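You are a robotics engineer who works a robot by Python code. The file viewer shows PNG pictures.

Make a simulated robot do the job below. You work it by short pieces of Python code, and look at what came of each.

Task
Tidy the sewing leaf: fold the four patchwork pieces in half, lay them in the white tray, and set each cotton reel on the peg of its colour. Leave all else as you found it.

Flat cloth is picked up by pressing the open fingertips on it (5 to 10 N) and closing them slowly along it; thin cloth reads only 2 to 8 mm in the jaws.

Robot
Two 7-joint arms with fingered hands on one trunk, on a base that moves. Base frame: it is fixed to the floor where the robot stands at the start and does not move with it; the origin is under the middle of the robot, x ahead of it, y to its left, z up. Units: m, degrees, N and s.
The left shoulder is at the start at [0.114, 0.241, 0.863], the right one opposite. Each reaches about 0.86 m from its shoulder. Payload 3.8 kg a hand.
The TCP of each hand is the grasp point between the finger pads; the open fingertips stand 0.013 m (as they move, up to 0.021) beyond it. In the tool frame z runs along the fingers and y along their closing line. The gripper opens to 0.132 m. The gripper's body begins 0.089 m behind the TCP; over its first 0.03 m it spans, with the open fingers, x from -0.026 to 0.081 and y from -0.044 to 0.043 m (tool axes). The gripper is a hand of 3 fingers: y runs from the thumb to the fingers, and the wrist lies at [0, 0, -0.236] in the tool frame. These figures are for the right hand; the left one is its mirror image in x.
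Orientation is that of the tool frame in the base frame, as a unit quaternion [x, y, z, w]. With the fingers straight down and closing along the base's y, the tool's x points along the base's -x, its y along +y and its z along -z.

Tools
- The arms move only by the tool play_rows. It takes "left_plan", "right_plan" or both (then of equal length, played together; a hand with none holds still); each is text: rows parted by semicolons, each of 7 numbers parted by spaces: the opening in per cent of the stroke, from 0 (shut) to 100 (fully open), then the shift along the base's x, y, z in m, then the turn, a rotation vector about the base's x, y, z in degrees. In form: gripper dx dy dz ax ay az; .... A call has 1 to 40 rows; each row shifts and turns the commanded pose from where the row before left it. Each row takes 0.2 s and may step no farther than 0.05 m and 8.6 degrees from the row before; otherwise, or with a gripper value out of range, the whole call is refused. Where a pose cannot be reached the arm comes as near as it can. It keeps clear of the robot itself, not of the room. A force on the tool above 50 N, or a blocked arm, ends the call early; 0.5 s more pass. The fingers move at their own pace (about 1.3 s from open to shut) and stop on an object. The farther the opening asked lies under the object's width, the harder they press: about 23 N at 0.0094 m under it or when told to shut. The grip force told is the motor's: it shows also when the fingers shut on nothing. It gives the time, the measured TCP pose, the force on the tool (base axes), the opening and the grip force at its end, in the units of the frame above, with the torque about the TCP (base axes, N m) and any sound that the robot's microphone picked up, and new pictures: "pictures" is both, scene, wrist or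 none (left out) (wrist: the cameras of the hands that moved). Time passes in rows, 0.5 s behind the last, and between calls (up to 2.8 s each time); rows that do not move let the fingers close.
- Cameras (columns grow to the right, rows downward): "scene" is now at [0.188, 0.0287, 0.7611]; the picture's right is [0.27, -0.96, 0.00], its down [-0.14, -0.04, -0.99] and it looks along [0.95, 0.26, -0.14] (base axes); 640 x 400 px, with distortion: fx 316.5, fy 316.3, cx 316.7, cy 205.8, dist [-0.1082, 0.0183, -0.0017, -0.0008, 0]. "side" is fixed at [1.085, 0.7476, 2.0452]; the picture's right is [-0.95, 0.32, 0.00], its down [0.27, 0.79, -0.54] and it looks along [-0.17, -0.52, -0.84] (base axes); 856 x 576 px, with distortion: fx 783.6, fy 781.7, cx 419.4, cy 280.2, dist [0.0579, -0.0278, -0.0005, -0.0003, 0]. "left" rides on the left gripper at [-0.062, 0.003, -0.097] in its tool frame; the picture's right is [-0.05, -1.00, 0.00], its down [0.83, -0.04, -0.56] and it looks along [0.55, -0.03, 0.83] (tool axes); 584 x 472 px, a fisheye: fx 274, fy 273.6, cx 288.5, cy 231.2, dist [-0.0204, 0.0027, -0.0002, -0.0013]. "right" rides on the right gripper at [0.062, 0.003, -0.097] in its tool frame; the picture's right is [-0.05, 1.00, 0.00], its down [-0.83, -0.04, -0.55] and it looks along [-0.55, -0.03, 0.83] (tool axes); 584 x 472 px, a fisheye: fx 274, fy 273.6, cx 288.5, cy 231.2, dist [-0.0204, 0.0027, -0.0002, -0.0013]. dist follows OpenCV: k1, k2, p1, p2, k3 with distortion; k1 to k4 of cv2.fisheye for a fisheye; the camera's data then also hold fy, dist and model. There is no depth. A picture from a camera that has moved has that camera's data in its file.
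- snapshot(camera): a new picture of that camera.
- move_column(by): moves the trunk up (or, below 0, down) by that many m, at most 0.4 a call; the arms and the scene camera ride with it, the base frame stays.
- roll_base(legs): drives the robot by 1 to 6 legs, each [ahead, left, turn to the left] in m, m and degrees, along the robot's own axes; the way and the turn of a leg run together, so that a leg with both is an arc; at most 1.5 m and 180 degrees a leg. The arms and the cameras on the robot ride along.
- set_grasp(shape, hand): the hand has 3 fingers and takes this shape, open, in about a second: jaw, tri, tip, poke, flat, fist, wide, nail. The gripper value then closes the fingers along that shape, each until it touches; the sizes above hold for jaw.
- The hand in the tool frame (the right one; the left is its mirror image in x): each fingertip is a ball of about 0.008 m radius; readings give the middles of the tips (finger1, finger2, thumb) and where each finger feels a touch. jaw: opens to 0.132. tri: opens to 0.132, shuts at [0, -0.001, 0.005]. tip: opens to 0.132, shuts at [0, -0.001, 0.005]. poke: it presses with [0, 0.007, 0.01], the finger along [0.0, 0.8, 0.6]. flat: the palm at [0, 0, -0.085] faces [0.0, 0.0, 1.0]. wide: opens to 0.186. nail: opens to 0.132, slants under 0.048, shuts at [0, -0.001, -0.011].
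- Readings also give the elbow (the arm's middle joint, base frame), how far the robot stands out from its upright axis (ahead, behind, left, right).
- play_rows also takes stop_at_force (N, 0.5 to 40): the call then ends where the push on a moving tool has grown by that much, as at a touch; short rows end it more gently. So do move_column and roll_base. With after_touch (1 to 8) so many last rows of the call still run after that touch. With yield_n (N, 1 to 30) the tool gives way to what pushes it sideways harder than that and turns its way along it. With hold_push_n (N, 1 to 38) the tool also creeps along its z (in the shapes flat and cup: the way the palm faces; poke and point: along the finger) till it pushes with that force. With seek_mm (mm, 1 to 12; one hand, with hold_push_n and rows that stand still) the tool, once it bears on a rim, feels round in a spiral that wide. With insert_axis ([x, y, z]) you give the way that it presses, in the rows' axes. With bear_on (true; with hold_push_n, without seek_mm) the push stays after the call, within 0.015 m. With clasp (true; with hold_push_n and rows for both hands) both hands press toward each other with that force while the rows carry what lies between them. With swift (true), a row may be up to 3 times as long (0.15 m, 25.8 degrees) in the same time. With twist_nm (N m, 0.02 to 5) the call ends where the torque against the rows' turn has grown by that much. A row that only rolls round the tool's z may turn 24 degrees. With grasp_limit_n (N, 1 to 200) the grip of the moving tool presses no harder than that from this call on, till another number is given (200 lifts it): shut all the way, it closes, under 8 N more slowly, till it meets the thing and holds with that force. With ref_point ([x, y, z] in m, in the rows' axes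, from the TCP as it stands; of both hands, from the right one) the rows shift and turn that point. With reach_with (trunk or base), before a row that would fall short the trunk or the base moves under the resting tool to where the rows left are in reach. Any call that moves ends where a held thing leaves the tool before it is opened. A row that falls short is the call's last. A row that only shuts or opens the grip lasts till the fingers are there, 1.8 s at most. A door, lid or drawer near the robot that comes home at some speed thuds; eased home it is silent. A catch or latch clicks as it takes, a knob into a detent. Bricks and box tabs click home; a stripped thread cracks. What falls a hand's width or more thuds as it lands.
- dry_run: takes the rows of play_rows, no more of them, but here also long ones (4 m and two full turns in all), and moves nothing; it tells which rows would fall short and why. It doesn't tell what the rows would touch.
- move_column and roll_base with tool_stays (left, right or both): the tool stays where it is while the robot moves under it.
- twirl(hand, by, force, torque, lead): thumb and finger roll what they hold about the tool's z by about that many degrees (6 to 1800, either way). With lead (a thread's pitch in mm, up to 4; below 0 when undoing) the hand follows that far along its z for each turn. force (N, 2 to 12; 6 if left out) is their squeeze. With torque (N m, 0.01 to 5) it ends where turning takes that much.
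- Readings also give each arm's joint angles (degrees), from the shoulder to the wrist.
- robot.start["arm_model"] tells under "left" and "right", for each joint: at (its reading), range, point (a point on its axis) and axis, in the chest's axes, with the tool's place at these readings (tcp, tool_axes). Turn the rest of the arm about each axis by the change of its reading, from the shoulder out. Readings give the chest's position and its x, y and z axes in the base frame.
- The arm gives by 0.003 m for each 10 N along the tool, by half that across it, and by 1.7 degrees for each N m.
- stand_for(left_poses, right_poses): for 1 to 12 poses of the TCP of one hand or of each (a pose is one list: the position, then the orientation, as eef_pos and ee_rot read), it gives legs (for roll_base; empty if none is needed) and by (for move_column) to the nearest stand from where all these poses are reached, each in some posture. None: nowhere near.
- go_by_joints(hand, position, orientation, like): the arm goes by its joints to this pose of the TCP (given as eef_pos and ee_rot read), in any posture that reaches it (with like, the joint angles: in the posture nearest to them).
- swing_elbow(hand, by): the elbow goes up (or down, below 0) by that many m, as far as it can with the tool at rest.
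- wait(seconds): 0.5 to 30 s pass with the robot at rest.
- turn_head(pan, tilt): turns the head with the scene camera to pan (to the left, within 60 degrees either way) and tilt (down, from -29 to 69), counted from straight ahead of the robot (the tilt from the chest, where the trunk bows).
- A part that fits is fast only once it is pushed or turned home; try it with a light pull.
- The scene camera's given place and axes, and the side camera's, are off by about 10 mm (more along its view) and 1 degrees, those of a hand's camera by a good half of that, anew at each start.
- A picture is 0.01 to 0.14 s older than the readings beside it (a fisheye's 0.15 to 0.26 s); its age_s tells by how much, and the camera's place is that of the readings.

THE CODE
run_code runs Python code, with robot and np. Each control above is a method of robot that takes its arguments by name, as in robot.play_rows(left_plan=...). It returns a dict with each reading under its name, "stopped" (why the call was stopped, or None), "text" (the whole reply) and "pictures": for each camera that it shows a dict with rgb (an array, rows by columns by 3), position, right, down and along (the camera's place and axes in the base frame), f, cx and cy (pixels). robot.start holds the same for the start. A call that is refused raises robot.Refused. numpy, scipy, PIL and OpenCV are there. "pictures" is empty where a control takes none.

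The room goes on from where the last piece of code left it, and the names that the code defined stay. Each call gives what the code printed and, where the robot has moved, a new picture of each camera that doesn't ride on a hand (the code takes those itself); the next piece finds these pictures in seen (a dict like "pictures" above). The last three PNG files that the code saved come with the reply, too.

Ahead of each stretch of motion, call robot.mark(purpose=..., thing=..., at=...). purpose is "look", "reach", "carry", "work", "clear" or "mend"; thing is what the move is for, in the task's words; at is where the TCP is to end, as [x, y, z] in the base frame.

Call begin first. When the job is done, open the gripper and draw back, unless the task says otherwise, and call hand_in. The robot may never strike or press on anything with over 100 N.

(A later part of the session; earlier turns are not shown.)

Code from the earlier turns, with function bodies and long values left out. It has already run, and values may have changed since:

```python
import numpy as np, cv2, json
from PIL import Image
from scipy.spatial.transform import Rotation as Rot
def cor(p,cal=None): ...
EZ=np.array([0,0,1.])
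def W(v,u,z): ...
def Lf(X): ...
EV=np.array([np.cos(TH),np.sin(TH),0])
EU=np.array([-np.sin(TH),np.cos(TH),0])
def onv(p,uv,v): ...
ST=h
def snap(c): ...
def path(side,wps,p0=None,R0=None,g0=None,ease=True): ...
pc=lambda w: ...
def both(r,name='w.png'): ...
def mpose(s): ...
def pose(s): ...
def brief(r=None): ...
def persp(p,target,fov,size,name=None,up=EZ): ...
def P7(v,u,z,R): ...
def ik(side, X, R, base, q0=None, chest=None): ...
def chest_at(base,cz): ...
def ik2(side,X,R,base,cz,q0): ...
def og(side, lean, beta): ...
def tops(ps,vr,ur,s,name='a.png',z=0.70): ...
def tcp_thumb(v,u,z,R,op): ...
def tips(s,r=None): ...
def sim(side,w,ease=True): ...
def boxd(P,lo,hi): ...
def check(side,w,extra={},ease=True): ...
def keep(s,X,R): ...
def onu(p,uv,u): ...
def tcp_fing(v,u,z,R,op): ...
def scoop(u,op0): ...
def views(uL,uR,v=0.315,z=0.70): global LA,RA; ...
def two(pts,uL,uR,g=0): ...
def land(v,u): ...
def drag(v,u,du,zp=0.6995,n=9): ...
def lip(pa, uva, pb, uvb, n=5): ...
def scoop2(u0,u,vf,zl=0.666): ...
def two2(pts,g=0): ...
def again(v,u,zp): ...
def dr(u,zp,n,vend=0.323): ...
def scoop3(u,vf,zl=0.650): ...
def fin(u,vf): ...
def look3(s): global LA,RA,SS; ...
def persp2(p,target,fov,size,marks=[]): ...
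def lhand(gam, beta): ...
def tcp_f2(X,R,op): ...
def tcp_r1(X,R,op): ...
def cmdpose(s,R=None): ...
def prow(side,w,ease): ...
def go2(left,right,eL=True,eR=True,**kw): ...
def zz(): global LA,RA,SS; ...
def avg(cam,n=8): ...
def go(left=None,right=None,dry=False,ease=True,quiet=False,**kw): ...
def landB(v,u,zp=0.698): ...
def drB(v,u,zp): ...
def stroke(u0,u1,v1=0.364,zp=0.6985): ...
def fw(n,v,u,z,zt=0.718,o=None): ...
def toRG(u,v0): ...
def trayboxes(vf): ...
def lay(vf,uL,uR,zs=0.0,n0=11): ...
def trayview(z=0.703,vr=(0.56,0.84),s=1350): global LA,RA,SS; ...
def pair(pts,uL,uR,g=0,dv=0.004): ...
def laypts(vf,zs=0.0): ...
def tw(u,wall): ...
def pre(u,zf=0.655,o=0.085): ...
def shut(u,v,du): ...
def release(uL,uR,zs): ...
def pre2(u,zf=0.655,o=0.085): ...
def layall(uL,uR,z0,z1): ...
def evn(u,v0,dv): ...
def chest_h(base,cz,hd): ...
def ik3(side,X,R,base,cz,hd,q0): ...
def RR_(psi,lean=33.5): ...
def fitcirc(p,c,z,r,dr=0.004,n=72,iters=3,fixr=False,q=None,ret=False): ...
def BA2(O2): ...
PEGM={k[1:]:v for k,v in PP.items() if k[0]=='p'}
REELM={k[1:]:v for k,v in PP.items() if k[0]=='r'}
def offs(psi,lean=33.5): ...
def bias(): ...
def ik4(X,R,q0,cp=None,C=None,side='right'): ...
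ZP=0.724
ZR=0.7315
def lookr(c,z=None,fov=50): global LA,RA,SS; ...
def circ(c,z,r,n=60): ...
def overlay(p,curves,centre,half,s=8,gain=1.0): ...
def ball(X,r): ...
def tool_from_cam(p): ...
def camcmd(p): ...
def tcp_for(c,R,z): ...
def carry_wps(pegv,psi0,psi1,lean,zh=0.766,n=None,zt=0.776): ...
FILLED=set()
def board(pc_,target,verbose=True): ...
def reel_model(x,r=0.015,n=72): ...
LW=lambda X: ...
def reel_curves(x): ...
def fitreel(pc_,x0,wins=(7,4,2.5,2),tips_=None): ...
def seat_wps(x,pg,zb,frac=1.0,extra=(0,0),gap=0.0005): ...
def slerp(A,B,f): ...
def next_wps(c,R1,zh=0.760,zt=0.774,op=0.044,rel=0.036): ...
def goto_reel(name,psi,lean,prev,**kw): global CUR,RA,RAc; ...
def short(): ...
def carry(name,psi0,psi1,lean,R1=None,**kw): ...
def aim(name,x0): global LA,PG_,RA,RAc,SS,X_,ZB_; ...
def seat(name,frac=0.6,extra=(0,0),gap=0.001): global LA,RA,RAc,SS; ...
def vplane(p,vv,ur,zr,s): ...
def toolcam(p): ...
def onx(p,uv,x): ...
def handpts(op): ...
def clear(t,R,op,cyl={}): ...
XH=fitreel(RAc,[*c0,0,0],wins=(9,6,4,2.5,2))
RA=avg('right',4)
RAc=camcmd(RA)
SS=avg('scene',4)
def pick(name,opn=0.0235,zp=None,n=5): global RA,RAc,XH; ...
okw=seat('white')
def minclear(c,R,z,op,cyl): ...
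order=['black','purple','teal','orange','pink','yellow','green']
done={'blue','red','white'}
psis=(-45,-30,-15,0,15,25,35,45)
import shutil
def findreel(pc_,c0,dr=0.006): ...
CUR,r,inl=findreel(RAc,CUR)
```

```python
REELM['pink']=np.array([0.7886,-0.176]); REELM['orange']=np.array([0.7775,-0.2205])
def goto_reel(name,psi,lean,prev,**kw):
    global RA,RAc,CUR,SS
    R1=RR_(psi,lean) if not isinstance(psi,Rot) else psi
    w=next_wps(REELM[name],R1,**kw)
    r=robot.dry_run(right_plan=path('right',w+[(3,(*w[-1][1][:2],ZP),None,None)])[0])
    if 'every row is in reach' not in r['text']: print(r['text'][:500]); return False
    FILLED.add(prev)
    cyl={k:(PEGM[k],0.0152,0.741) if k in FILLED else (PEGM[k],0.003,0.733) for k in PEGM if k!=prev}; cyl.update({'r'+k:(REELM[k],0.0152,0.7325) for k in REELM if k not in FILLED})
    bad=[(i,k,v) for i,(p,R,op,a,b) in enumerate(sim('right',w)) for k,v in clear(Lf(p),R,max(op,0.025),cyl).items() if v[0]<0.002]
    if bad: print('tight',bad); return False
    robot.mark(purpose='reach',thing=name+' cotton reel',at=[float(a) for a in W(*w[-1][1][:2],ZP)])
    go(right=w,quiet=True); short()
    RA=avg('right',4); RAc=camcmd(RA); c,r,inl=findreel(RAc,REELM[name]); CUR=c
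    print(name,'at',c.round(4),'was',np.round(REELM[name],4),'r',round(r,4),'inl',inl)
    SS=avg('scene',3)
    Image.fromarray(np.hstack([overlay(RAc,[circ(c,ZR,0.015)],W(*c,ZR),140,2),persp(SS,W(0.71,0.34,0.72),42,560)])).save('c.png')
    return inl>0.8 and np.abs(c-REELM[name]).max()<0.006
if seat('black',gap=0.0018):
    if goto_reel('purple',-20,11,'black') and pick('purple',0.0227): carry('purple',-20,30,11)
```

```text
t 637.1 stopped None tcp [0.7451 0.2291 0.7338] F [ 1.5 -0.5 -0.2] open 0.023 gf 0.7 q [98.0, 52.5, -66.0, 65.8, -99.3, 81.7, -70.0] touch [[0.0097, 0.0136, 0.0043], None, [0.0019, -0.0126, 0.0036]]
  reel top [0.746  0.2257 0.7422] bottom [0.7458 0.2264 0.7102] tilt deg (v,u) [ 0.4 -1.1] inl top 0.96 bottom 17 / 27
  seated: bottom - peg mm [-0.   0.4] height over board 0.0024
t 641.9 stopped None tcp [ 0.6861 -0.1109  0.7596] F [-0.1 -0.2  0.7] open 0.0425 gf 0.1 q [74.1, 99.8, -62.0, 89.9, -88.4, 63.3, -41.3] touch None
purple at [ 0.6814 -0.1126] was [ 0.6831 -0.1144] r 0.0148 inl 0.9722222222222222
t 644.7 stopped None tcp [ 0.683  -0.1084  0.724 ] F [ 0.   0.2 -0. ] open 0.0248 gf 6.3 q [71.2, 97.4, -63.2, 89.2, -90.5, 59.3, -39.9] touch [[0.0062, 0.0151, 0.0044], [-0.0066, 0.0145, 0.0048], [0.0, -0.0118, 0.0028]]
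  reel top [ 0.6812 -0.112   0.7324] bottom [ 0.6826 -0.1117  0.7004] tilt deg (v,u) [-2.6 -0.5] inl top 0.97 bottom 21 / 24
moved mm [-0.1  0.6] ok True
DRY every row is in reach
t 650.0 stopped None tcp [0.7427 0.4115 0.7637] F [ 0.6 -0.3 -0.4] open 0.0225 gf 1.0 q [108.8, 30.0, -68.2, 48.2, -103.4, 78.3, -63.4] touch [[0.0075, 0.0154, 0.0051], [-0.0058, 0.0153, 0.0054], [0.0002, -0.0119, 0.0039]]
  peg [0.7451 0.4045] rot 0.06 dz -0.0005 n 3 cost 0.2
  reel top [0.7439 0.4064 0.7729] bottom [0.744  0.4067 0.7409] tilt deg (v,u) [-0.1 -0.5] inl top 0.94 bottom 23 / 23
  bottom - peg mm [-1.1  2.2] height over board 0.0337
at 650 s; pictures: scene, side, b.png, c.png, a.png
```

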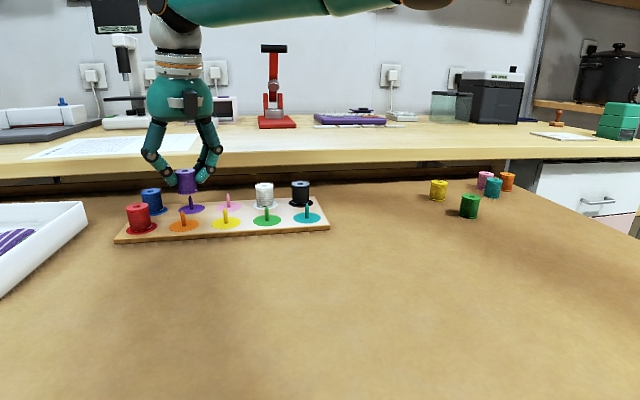

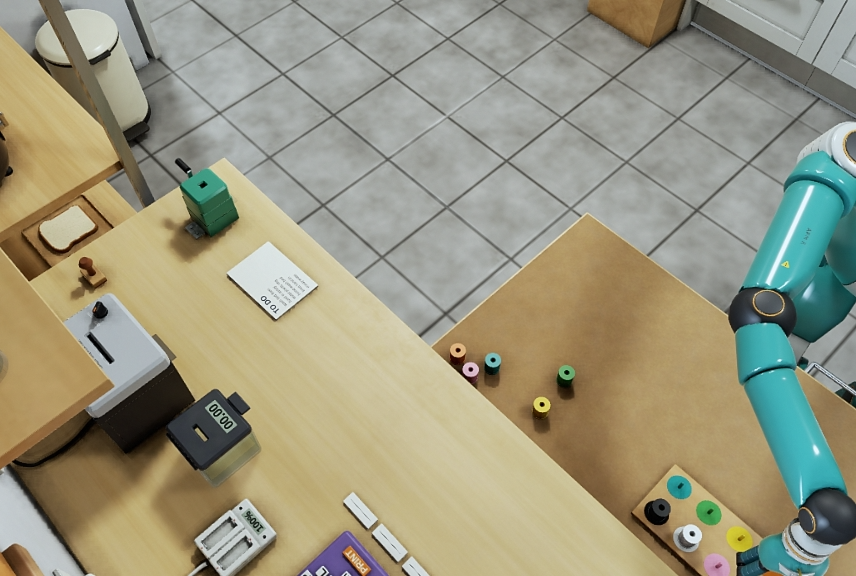

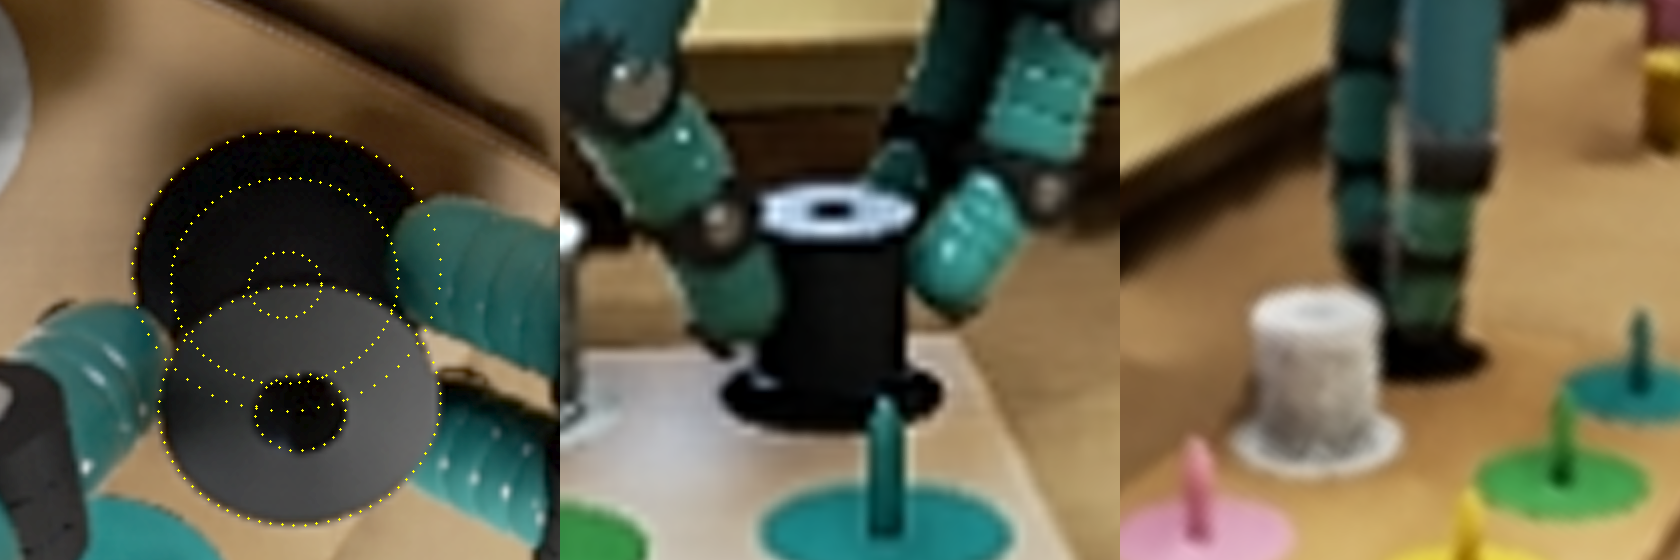

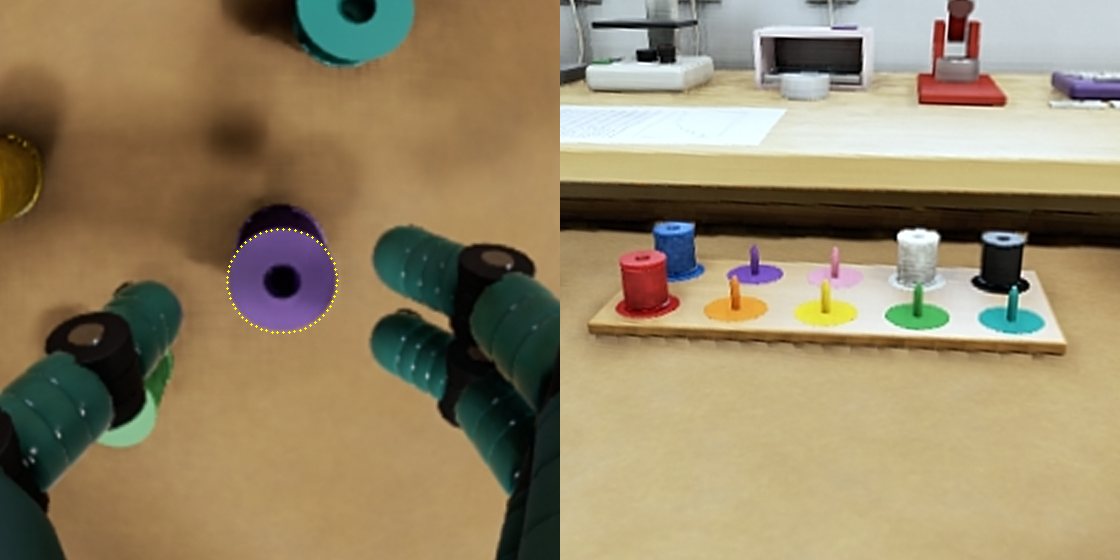

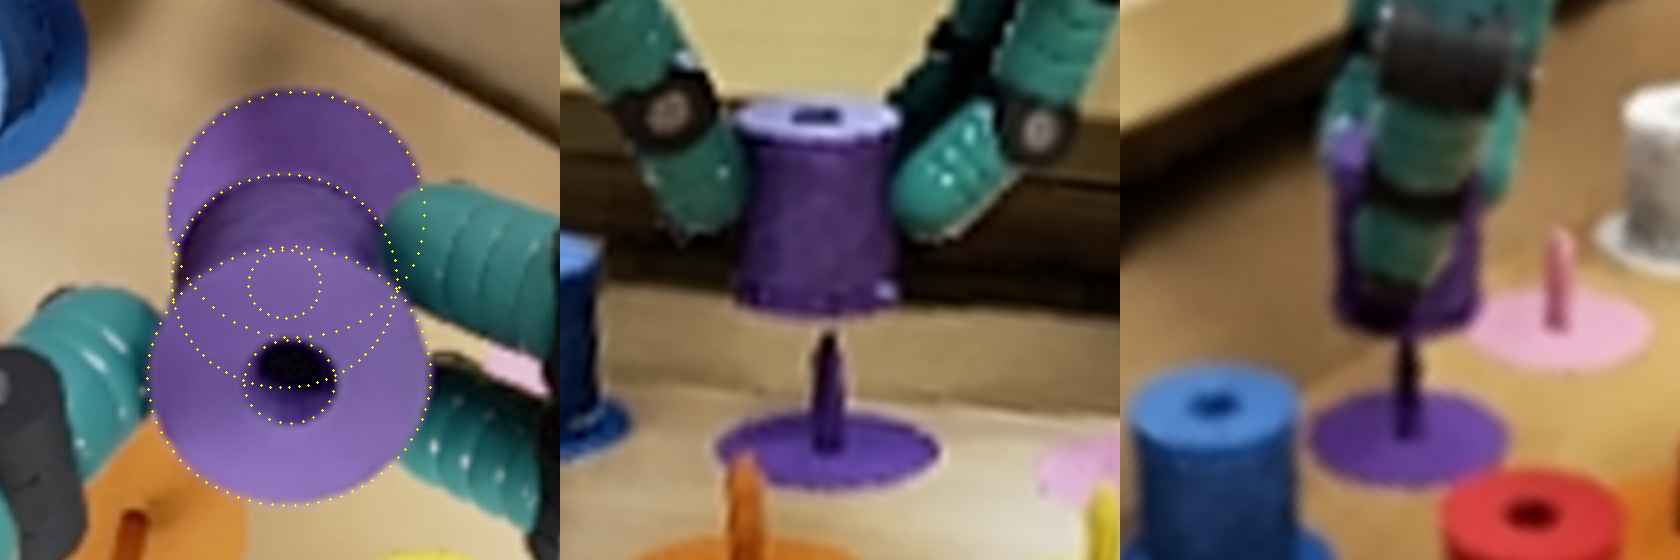

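```python
if seat('purple',gap=0.0014):
    if goto_reel('teal',-25,8,'purple') and pick('teal',0.0227): carry('teal',-25,0,8)
```

```text
t 652.6 stopped None tcp [0.7435 0.4072 0.734 ] F [-0.5  1.9 -0.4] open 0.0224 gf 0.6 q [106.8, 28.3, -69.1, 45.4, -104.2, 75.7, -64.6] touch [[0.0071, 0.0157, 0.0042], [-0.0061, 0.0153, 0.0059], [-0.0003, -0.012, 0.0046]]
  reel top [0.745  0.4043 0.7408] bottom [0.7458 0.4044 0.7088] tilt deg (v,u) [-1.4 -0.2] inl top 0.93 bottom 14 / 23
  seated: bottom - peg mm [ 0.7 -0.1] height over board 0.0015
t 658.9 stopped None tcp [ 0.7464 -0.1573  0.7605] F [-0.2 -0.5  0.3] open 0.0414 gf 0.1 q [79.2, 87.1, -58.9, 60.3, -86.9, 73.3, -55.8] touch None
teal at [ 0.7438 -0.1578] was [ 0.7448 -0.1607] r 0.0148 inl 0.9722222222222222
t 662.0 stopped None tcp [ 0.7468 -0.1553  0.7239] F [ 0.1 -0.1  0.1] open 0.0234 gf 4.0 q [77.7, 84.8, -62.3, 58.8, -85.9, 68.4, -55.9] touch [[0.0071, 0.0131, 0.0044], [-0.0068, 0.0136, 0.0045], [0.0001, -0.0123, 0.0034]]
  reel top [ 0.7422 -0.1567  0.7321] bottom [ 0.7438 -0.157   0.7001] tilt deg (v,u) [-2.9  0.6] inl top 0.99 bottom 17 / 24
moved mm [-1.6  1.1] ok True
DRY every row is in reach
t 666.3 stopped None tcp [0.6818 0.2278 0.768 ] F [ 0.3 -0.  -0.1] open 0.0228 gf 0.6 q [96.0, 61.7, -64.2, 91.6, -103.2, 84.9, -23.2] touch [[0.0066, 0.0151, 0.0051], [-0.0068, 0.0148, 0.0058], [0.0006, -0.0117, 0.0042]]
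  peg [0.6797 0.2267] rot 0.39 dz -0.002 n 5 cost 0.7
  reel top [0.6797 0.2258 0.773 ] bottom [0.6807 0.2264 0.7411] tilt deg (v,u) [-1.9 -0.9] inl top 0.97 bottom 21 / 24
  bottom - peg mm [ 1.1 -0.4] height over board 0.0353
at 666 s; pictures: scene, side, b.png, c.png, a.png
```

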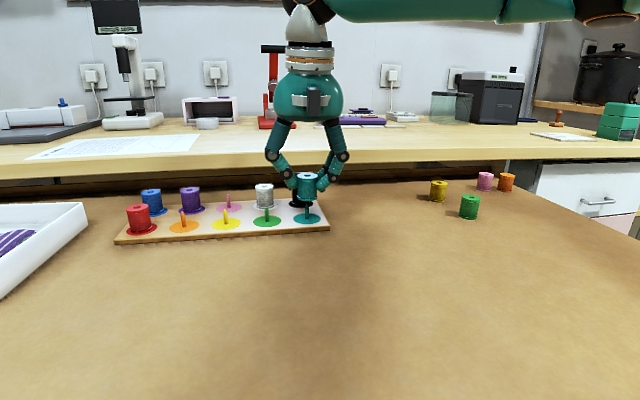

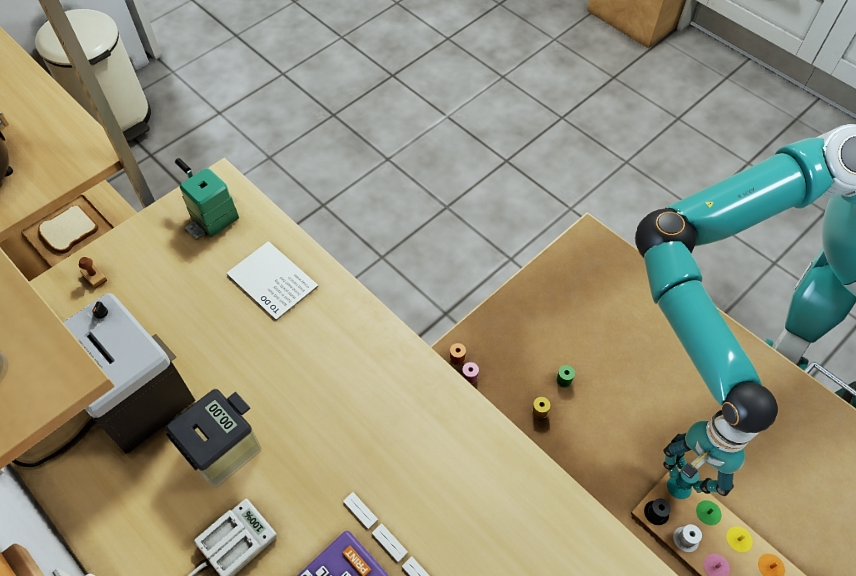

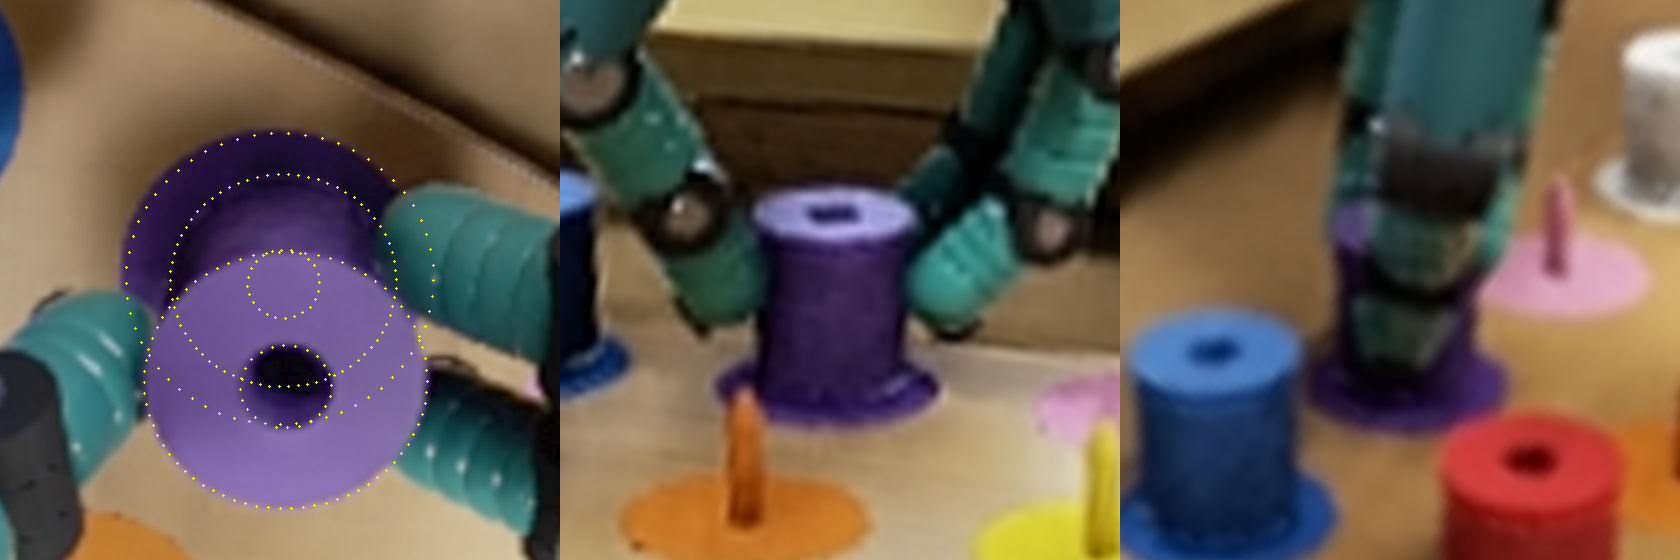

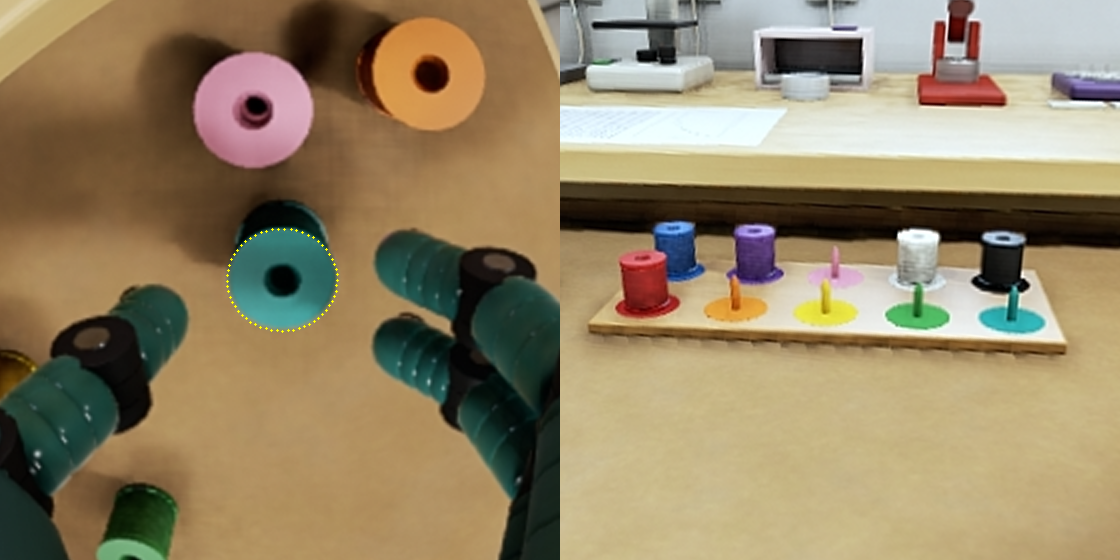

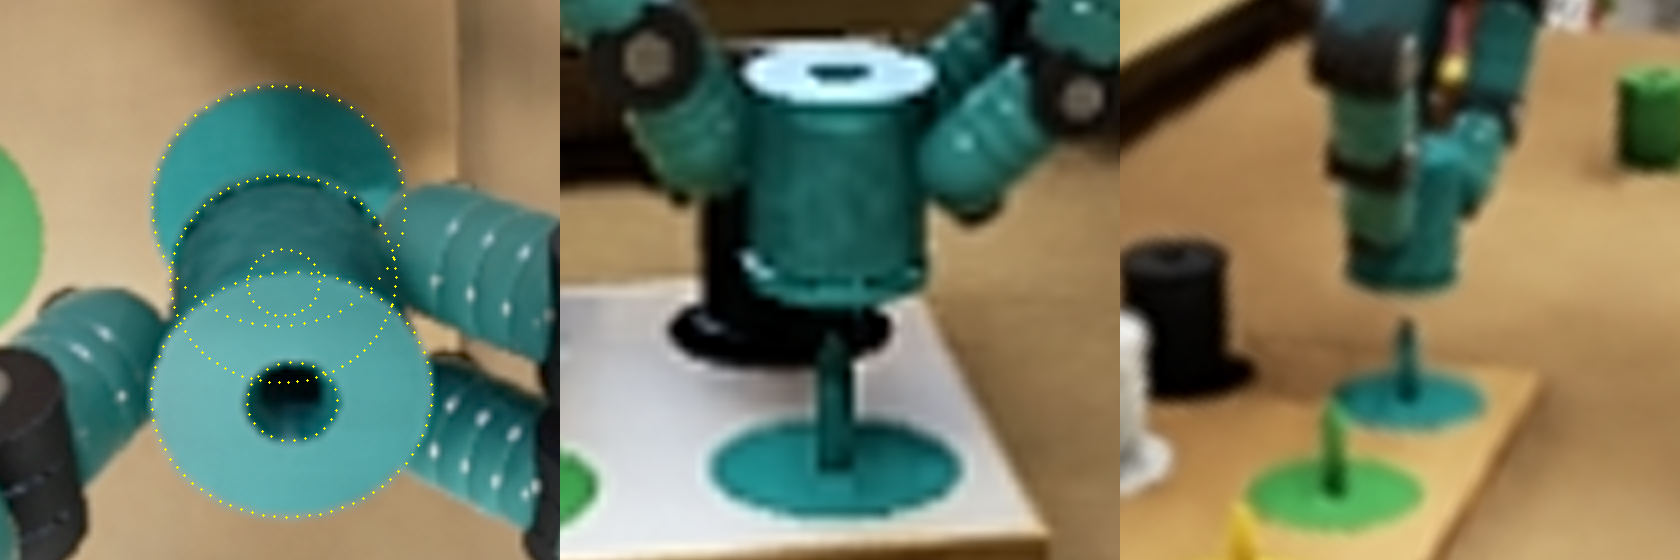

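```python
okt=seat('teal',gap=0.0025); print(okt)
REELM['pink']=np.array([0.7878,-0.1742]); REELM['orange']=np.array([0.7768,-0.2190])
def RL2(psi,ldir,lean):
    ax=-(EU*np.cos(np.radians(ldir))-EV*np.sin(np.radians(ldir)))
    return Rot.from_rotvec(ax*np.radians(lean))*RR_(psi,0)
cyl={'pink':(REELM['pink'],0.0152,0.7325)}
for psi,ldir,lean in ((30,30,12),(30,30,18),(30,30,24),(30,0,12),(30,-25,10),(30,-25,14),(-60,-60,10),(-70,-40,12),(-75,-25,14)):
    R=RL2(psi,ldir,lean); out=[]
    for dz in (0,-0.04,-0.07):
        cp=np.array(ST['chest position']); C=np.array(ST['chest axes']).T
        if dz:
            C=Rot.from_rotvec(C[:,1]*np.radians(-dz*100)).as_matrix()@C; h=np.array([np.cos(np.radians(39.4)),np.sin(np.radians(39.4)),0]); cp=cp+EZ*dz-h*dz*0.3
        q,e,m=ik4((*REELM['orange'],0.724),R,[80,80,-62,40,-80,70,-110 if psi>0 else -20],cp,C); out.append((round(q[3]),round(e,1)))
    print(psi,ldir,lean,minclear(REELM['orange'],R,0.724,0.038,cyl),out,q.round(0))
```

```text
t 668.9 stopped None tcp [0.6819 0.2289 0.7322] F [ 0.1 -0.5  1.4] open 0.022 gf 0.8 q [93.7, 59.6, -65.6, 89.1, -105.0, 82.6, -23.9] touch [[0.0057, 0.0157, 0.0047], [-0.0064, 0.0151, 0.006], [0.0015, -0.0117, 0.0054]]
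  reel top [0.6799 0.2269 0.741 ] bottom [0.6803 0.2268 0.709 ] tilt deg (v,u) [-0.7  0.2] inl top 0.96 bottom 20 / 24
  seated: bottom - peg mm [0.6 0.1] height over board 0.0033
True
30 30 12    8 pin [(11, 5.4), (25, 0.0), (33, 0.0)] [  89.   86.  -56.   33.  -76.   79. -136.]
30 30 18    7 pin [(20, 0.0), (36, 0.0), (41, 0.0)] [  80.   91.  -52.   41.  -68.   72. -136.]
30 30 24    7 pin [(32, 0.0), (42, 0.0), (47, 0.0)] [  72.   95.  -49.   47.  -59.   64. -138.]
30 0 12    8 pin [(31, 0.0), (42, 0.0), (47, 0.0)] [  86.   91.  -57.   47.  -79.   72. -127.]
30 -25 10    9 pin [(29, 0.0), (41, 0.0), (46, 0.0)] [  90.   89.  -60.   46.  -85.   76. -125.]
30 -25 14    8 pin [(42, 0.0), (50, 0.0), (55, 0.0)] [  86.   93.  -59.   55.  -85.   70. -119.]
-60 -60 10   -4 des [(18, 0.0), (36, 0.0), (42, 0.0)] [ 94.  85. -61.  42. -93.  81. -34.]
-70 -40 12   -4 des [(35, 0.0), (45, 0.0), (50, 0.0)] [ 89.  90. -60.  50. -89.  75. -20.]
-75 -25 14   -1 des [(42, 0.0), (50, 0.0), (55, 0.0)] [ 86.  93. -59.  55. -85.  70. -14.]
at 669 s; pictures: scene, side, b.png
```

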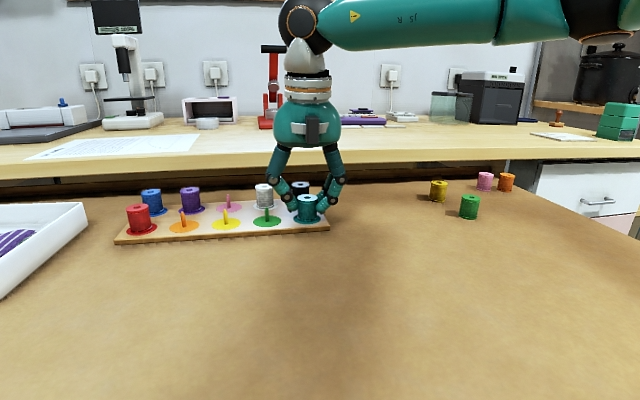

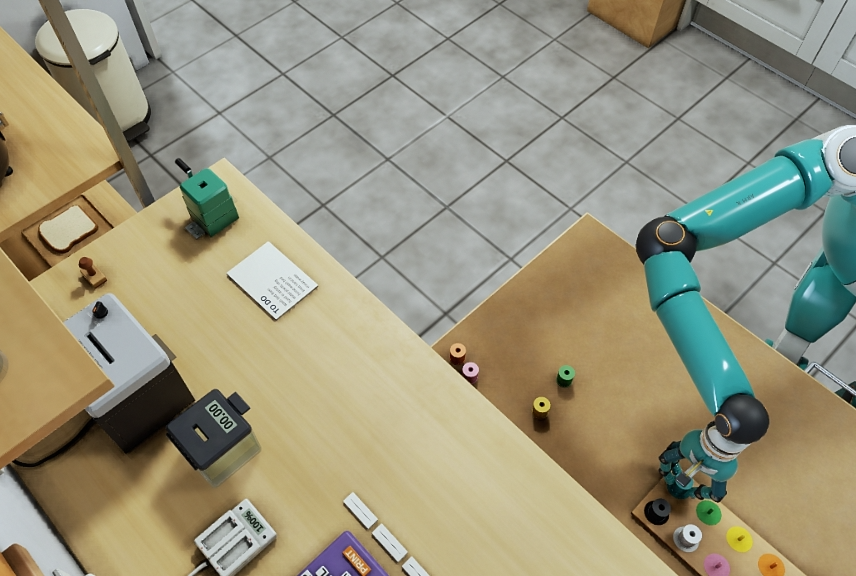

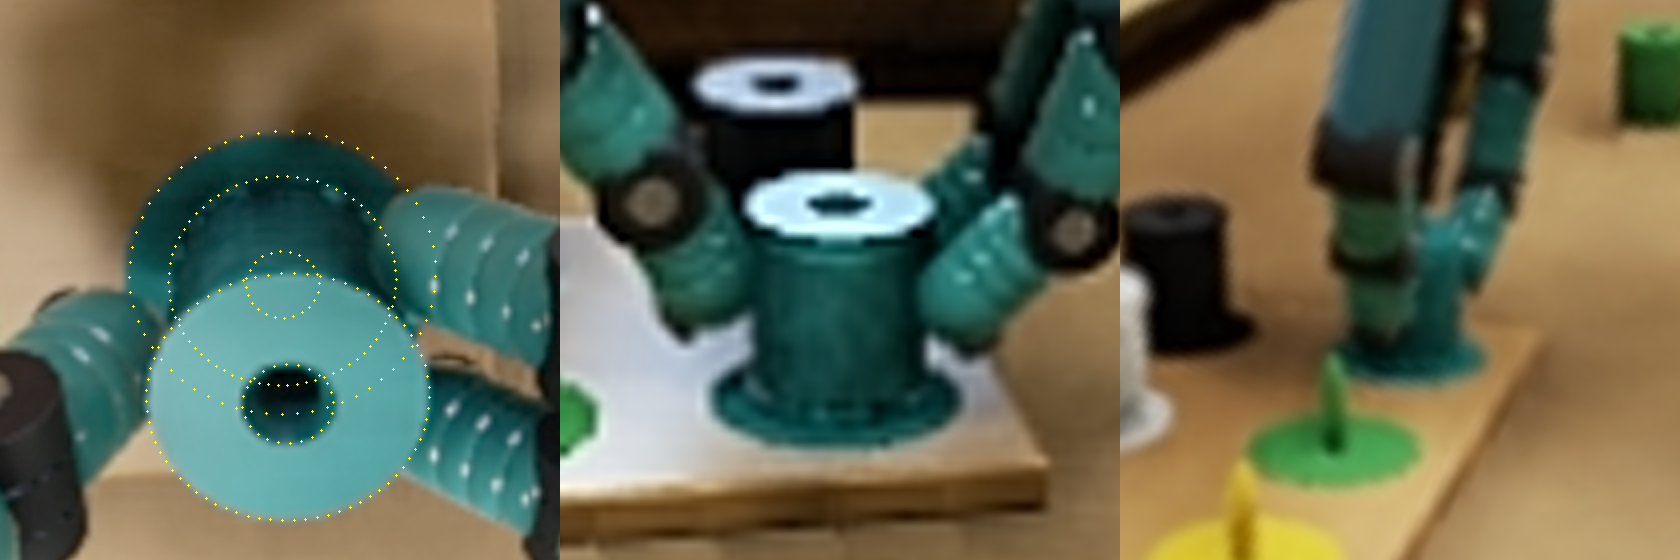

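```python
def RZ(d): return Rot.from_rotvec([0,0,np.radians(d)])
def carry2(name,dpsi,straight=0.018,back=0.0,zt=0.778,zh=0.766):
    P0,R0=pose('right'); ct,cb,a,D=reel_model(XH); ctT=R0.inv().apply(W(*ct)-P0); aT=R0.inv().apply(W(*a)); cbT=R0.inv().apply(W(*cb)-P0)
    p0=Lf(P0); R1=RZ(dpsi)*R0; t=tcp_for(PEGM[name],R1,zh); d=np.linalg.norm(t[:2]-p0[:2]); n=int(max(np.ceil(d/0.030),np.ceil(abs(dpsi)/5.5),5))
    a_=p0+(t-p0)*min(0.028/d,0.2); b=p0+(t-p0)*(1-min(0.035/d,0.2))
    w=[(2 if straight<0.025 else 3,(p0[0]-back/2,p0[1],p0[2]+straight),None,None),(3 if straight<0.025 else 2,(a_[0]-back,a_[1],zt-0.004),RZ(dpsi*0.08)*R0,None),(n-2,(b[0],b[1],zt),RZ(dpsi*0.92)*R0,None),(3,tuple(t),R1,None)]
    cyl={k:(PEGM[k],0.0152,0.741) if k in FILLED else (PEGM[k],0.003,0.733) for k in PEGM}; cyl.update({'r'+k:(REELM[k],0.0152,0.7325) for k in REELM if k not in FILLED and k!=name})
    best=(9,)
    for i,(p,R,op,_,_) in enumerate(sim('right',w)):
        B=Lf(p+R.apply(cbT))
        for k,(cc,rad,z) in cyl.items():
            dd=np.hypot(max(np.linalg.norm(B[:2]-cc)-rad-0.0152,0),max(B[2]-z,0))
            if dd<best[0]: best=(round(dd,4),k,i)
    print('  least gap of the carried reel',best)
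    r=robot.dry_run(right_plan=path('right',w+[(3,(*w[-1][1][:2],0.731),None,None)])[0])
    if 'every row is in reach' not in r['text'] or best[0]<0.005: print(r['text'][:400]); return False
    robot.mark(purpose='carry',thing=name+' cotton reel',at=[float(a) for a in W(*w[-1][1][:2],0.733)])
    go(right=w,quiet=True); short()
    P,R=pose('right'); a=Lf(R.apply(aT)); aim(name,np.r_[Lf(P+R.apply(ctT)),a[:2]/a[2]]); return True
RO=RL2(30,5,12.5)
print(goto_reel('orange',RO,None,'teal',op=0.041))
c,r,inl=findreel(RAc,REELM['pink']); print('pink',c,r,inl)
if inl>0.6: REELM['pink']=c
print(minclear(CUR,RO,0.724,0.038,{'pink':(REELM['pink'],0.0152,0.7325)}),minclear(CUR,RO,0.735,0.041,{'pink':(REELM['pink'],0.0152,0.7325)}))
```

```text
t 674.5 stopped None tcp [ 0.7751 -0.2151  0.7606] F [ 0.5 -0.4  0.7] open 0.0401 gf 0.0 q [80.6, 80.7, -56.2, 35.5, -81.3, 71.6, -131.5] touch None
orange at [ 0.7776 -0.2185] was [ 0.7768 -0.219 ] r 0.0148 inl 1.0
True
pink [ 0.7887 -0.1736] 0.014807758146784472 0.9861111111111112
   8 pin    8 pin
at 674 s; pictures: scene, side, c.png
```

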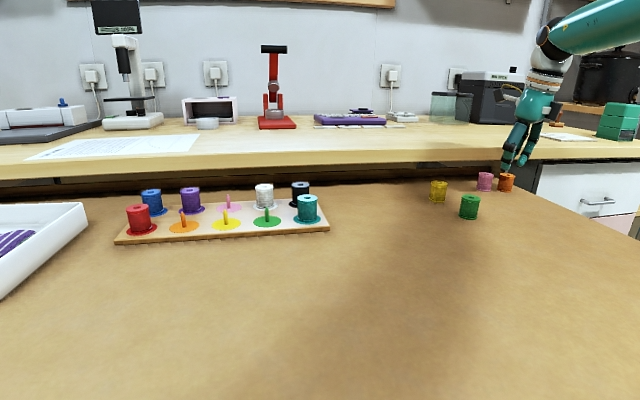

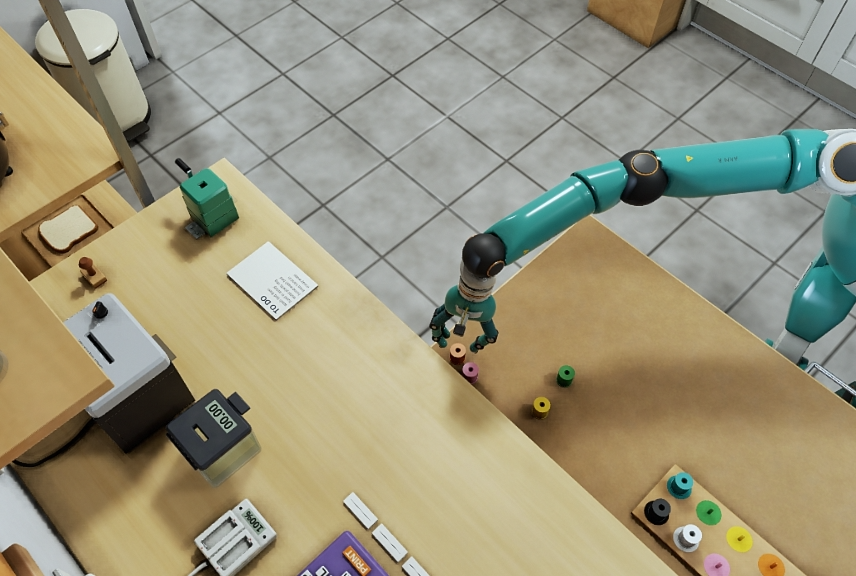

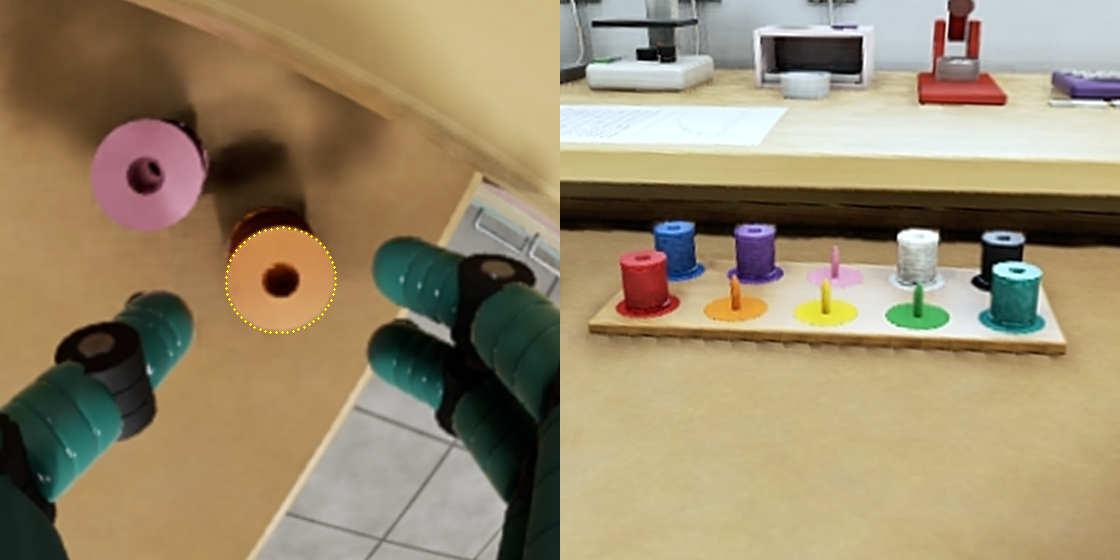

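```python
if pick('orange',0.023): print(carry2('orange',2,straight=0.034,back=0.010,zt=0.781))
```

```text
t 677.6 stopped None tcp [ 0.7765 -0.215   0.7241] F [-0.2  0.1 -0. ] open 0.0247 gf 2.8 q [78.5, 76.8, -56.1, 31.0, -80.7, 68.5, -133.9] touch [[0.009, 0.0146, 0.0038], [-0.0094, 0.0132, 0.0045], [0.0024, -0.0134, 0.0044]]
  reel top [ 0.7785 -0.2179  0.7322] bottom [ 0.7788 -0.2178  0.7002] tilt deg (v,u) [-0.6 -0.1] inl top 0.97 bottom 23 / 26
moved mm [0.8 0.6] ok True
  least gap of the carried reel (np.float64(0.0092), 'orange', 27)
t 683.6 stopped None tcp [0.6803 0.4088 0.7668] F [ 0.7 -0.2  0.5] open 0.0232 gf 0.8 q [105.4, 34.7, -67.7, 71.2, -110.9, 85.3, -48.1] touch [[0.0085, 0.0137, 0.0045], None, [0.0014, -0.0125, 0.0054]]
  peg [0.6798 0.4075] rot 0.09 dz -0.001 n 2 cost 0.3
  reel top [0.6813 0.4061 0.7731] bottom [0.6825 0.406  0.7411] tilt deg (v,u) [-2.1  0.2] inl top 0.88 bottom 20 / 27
  bottom - peg mm [ 2.7 -1.5] height over board 0.0344
True
at 684 s; pictures: scene, side, a.png
```

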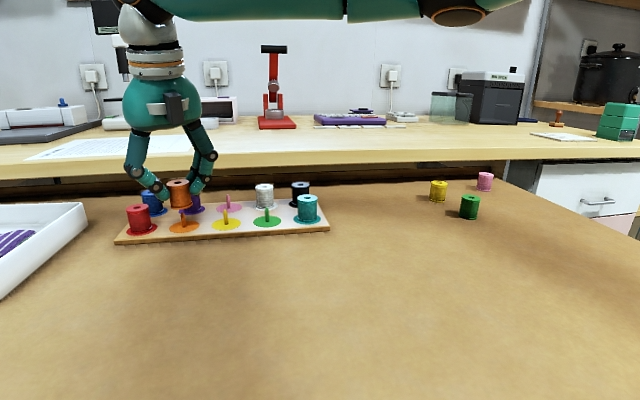

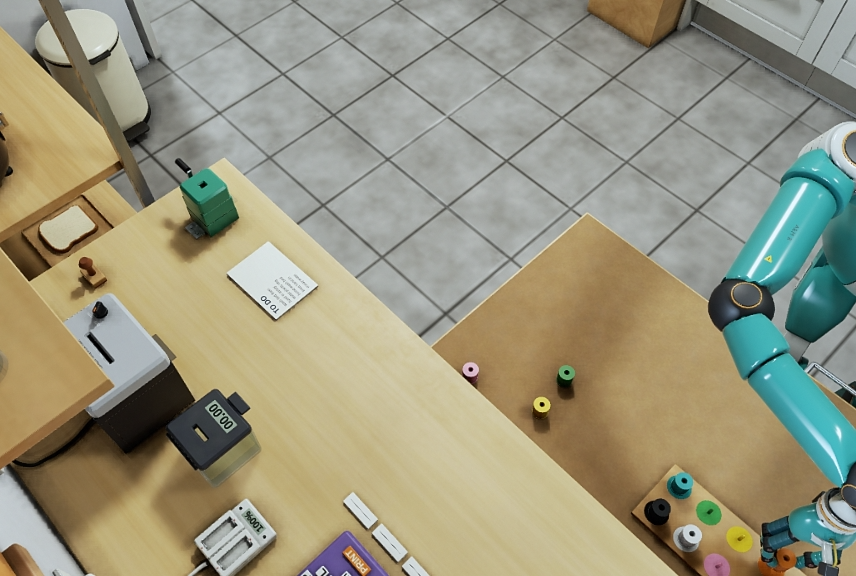

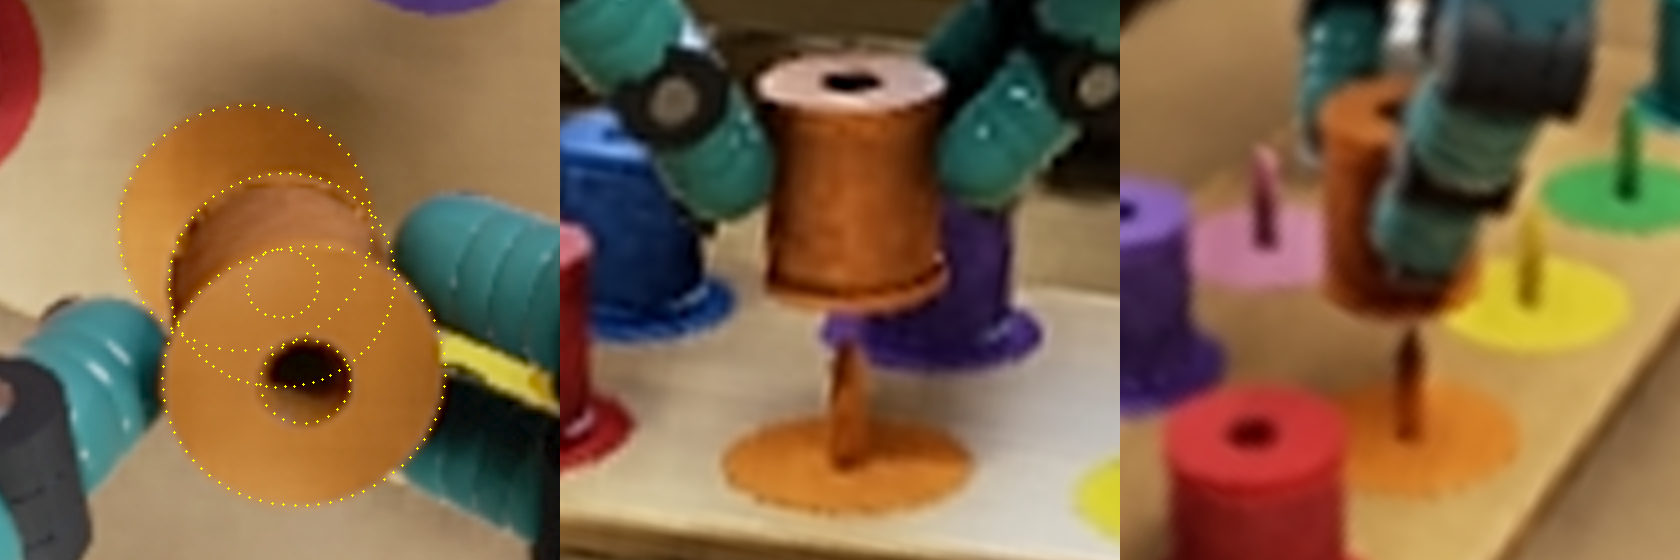

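```python
if seat('orange',gap=0.0018,extra=(0.0002,-0.0003)):
    if goto_reel('pink',-20,13,'orange') and pick('pink',0.0225): print(carry2('pink',-23,straight=0.02,back=0.008,zt=0.781))
```

```text
t 686.5 stopped None tcp [0.6778 0.4103 0.7328] F [ 0.5 -1.   1.2] open 0.0242 gf 2.9 q [103.0, 33.3, -68.7, 69.3, -111.9, 82.4, -48.6] touch [[0.0091, 0.0149, 0.0032], [-0.0076, 0.013, 0.0055], [0.0021, -0.0119, 0.0048]]
  reel top [0.6796 0.407  0.7411] bottom [0.6803 0.4065 0.7091] tilt deg (v,u) [-1.3  0.8] inl top 0.93 bottom 20 / 26
  seated: bottom - peg mm [ 0.5 -1. ] height over board 0.0024
t 693.0 stopped None tcp [ 0.7903 -0.1691  0.7595] F [-0.7  0.6 -0.2] open 0.0429 gf 0.0 q [81.7, 80.4, -56.4, 47.8, -91.8, 71.0, -66.6] touch None
pink at [ 0.789  -0.1726] was [ 0.7887 -0.1736] r 0.0149 inl 0.9722222222222222
t 696.0 stopped None tcp [ 0.7908 -0.1666  0.7252] F [-0.1 -0.1  0.1] open 0.0245 gf 6.2 q [79.2, 77.6, -56.7, 45.5, -91.8, 67.4, -67.2] touch [[0.0077, 0.0143, 0.0036], [-0.0072, 0.0146, 0.0058], [-0.0015, -0.0116, 0.0034]]
  reel top [ 0.7884 -0.1722  0.7328] bottom [ 0.7892 -0.1718  0.7008] tilt deg (v,u) [-1.5 -0.6] inl top 0.97 bottom 20 / 22
moved mm [-0.6  0.5] ok True
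  least gap of the carried reel (np.float64(0.0098), 'pink', 23)
t 701.2 stopped None tcp [0.7467 0.3469 0.7669] F [-0.  -0.8 -0.5] open 0.0227 gf 2.5 q [108.3, 29.5, -66.5, 46.7, -112.9, 90.4, 7.6] touch [[0.0065, 0.0122, 0.0036], [-0.0084, 0.0148, 0.0062], [-0.0016, -0.0132, 0.0037]]
  peg [0.7445 0.3471] rot -0.07 dz -0.0009 n 2 cost 0.4
  reel top [0.7444 0.3467 0.7736] bottom [0.7454 0.3462 0.7416] tilt deg (v,u) [-1.9  0.8] inl top 0.96 bottom 21 / 22
  bottom - peg mm [ 1.  -0.8] height over board 0.0347
True
at 701 s; pictures: scene, side, b.png, c.png, a.png
```

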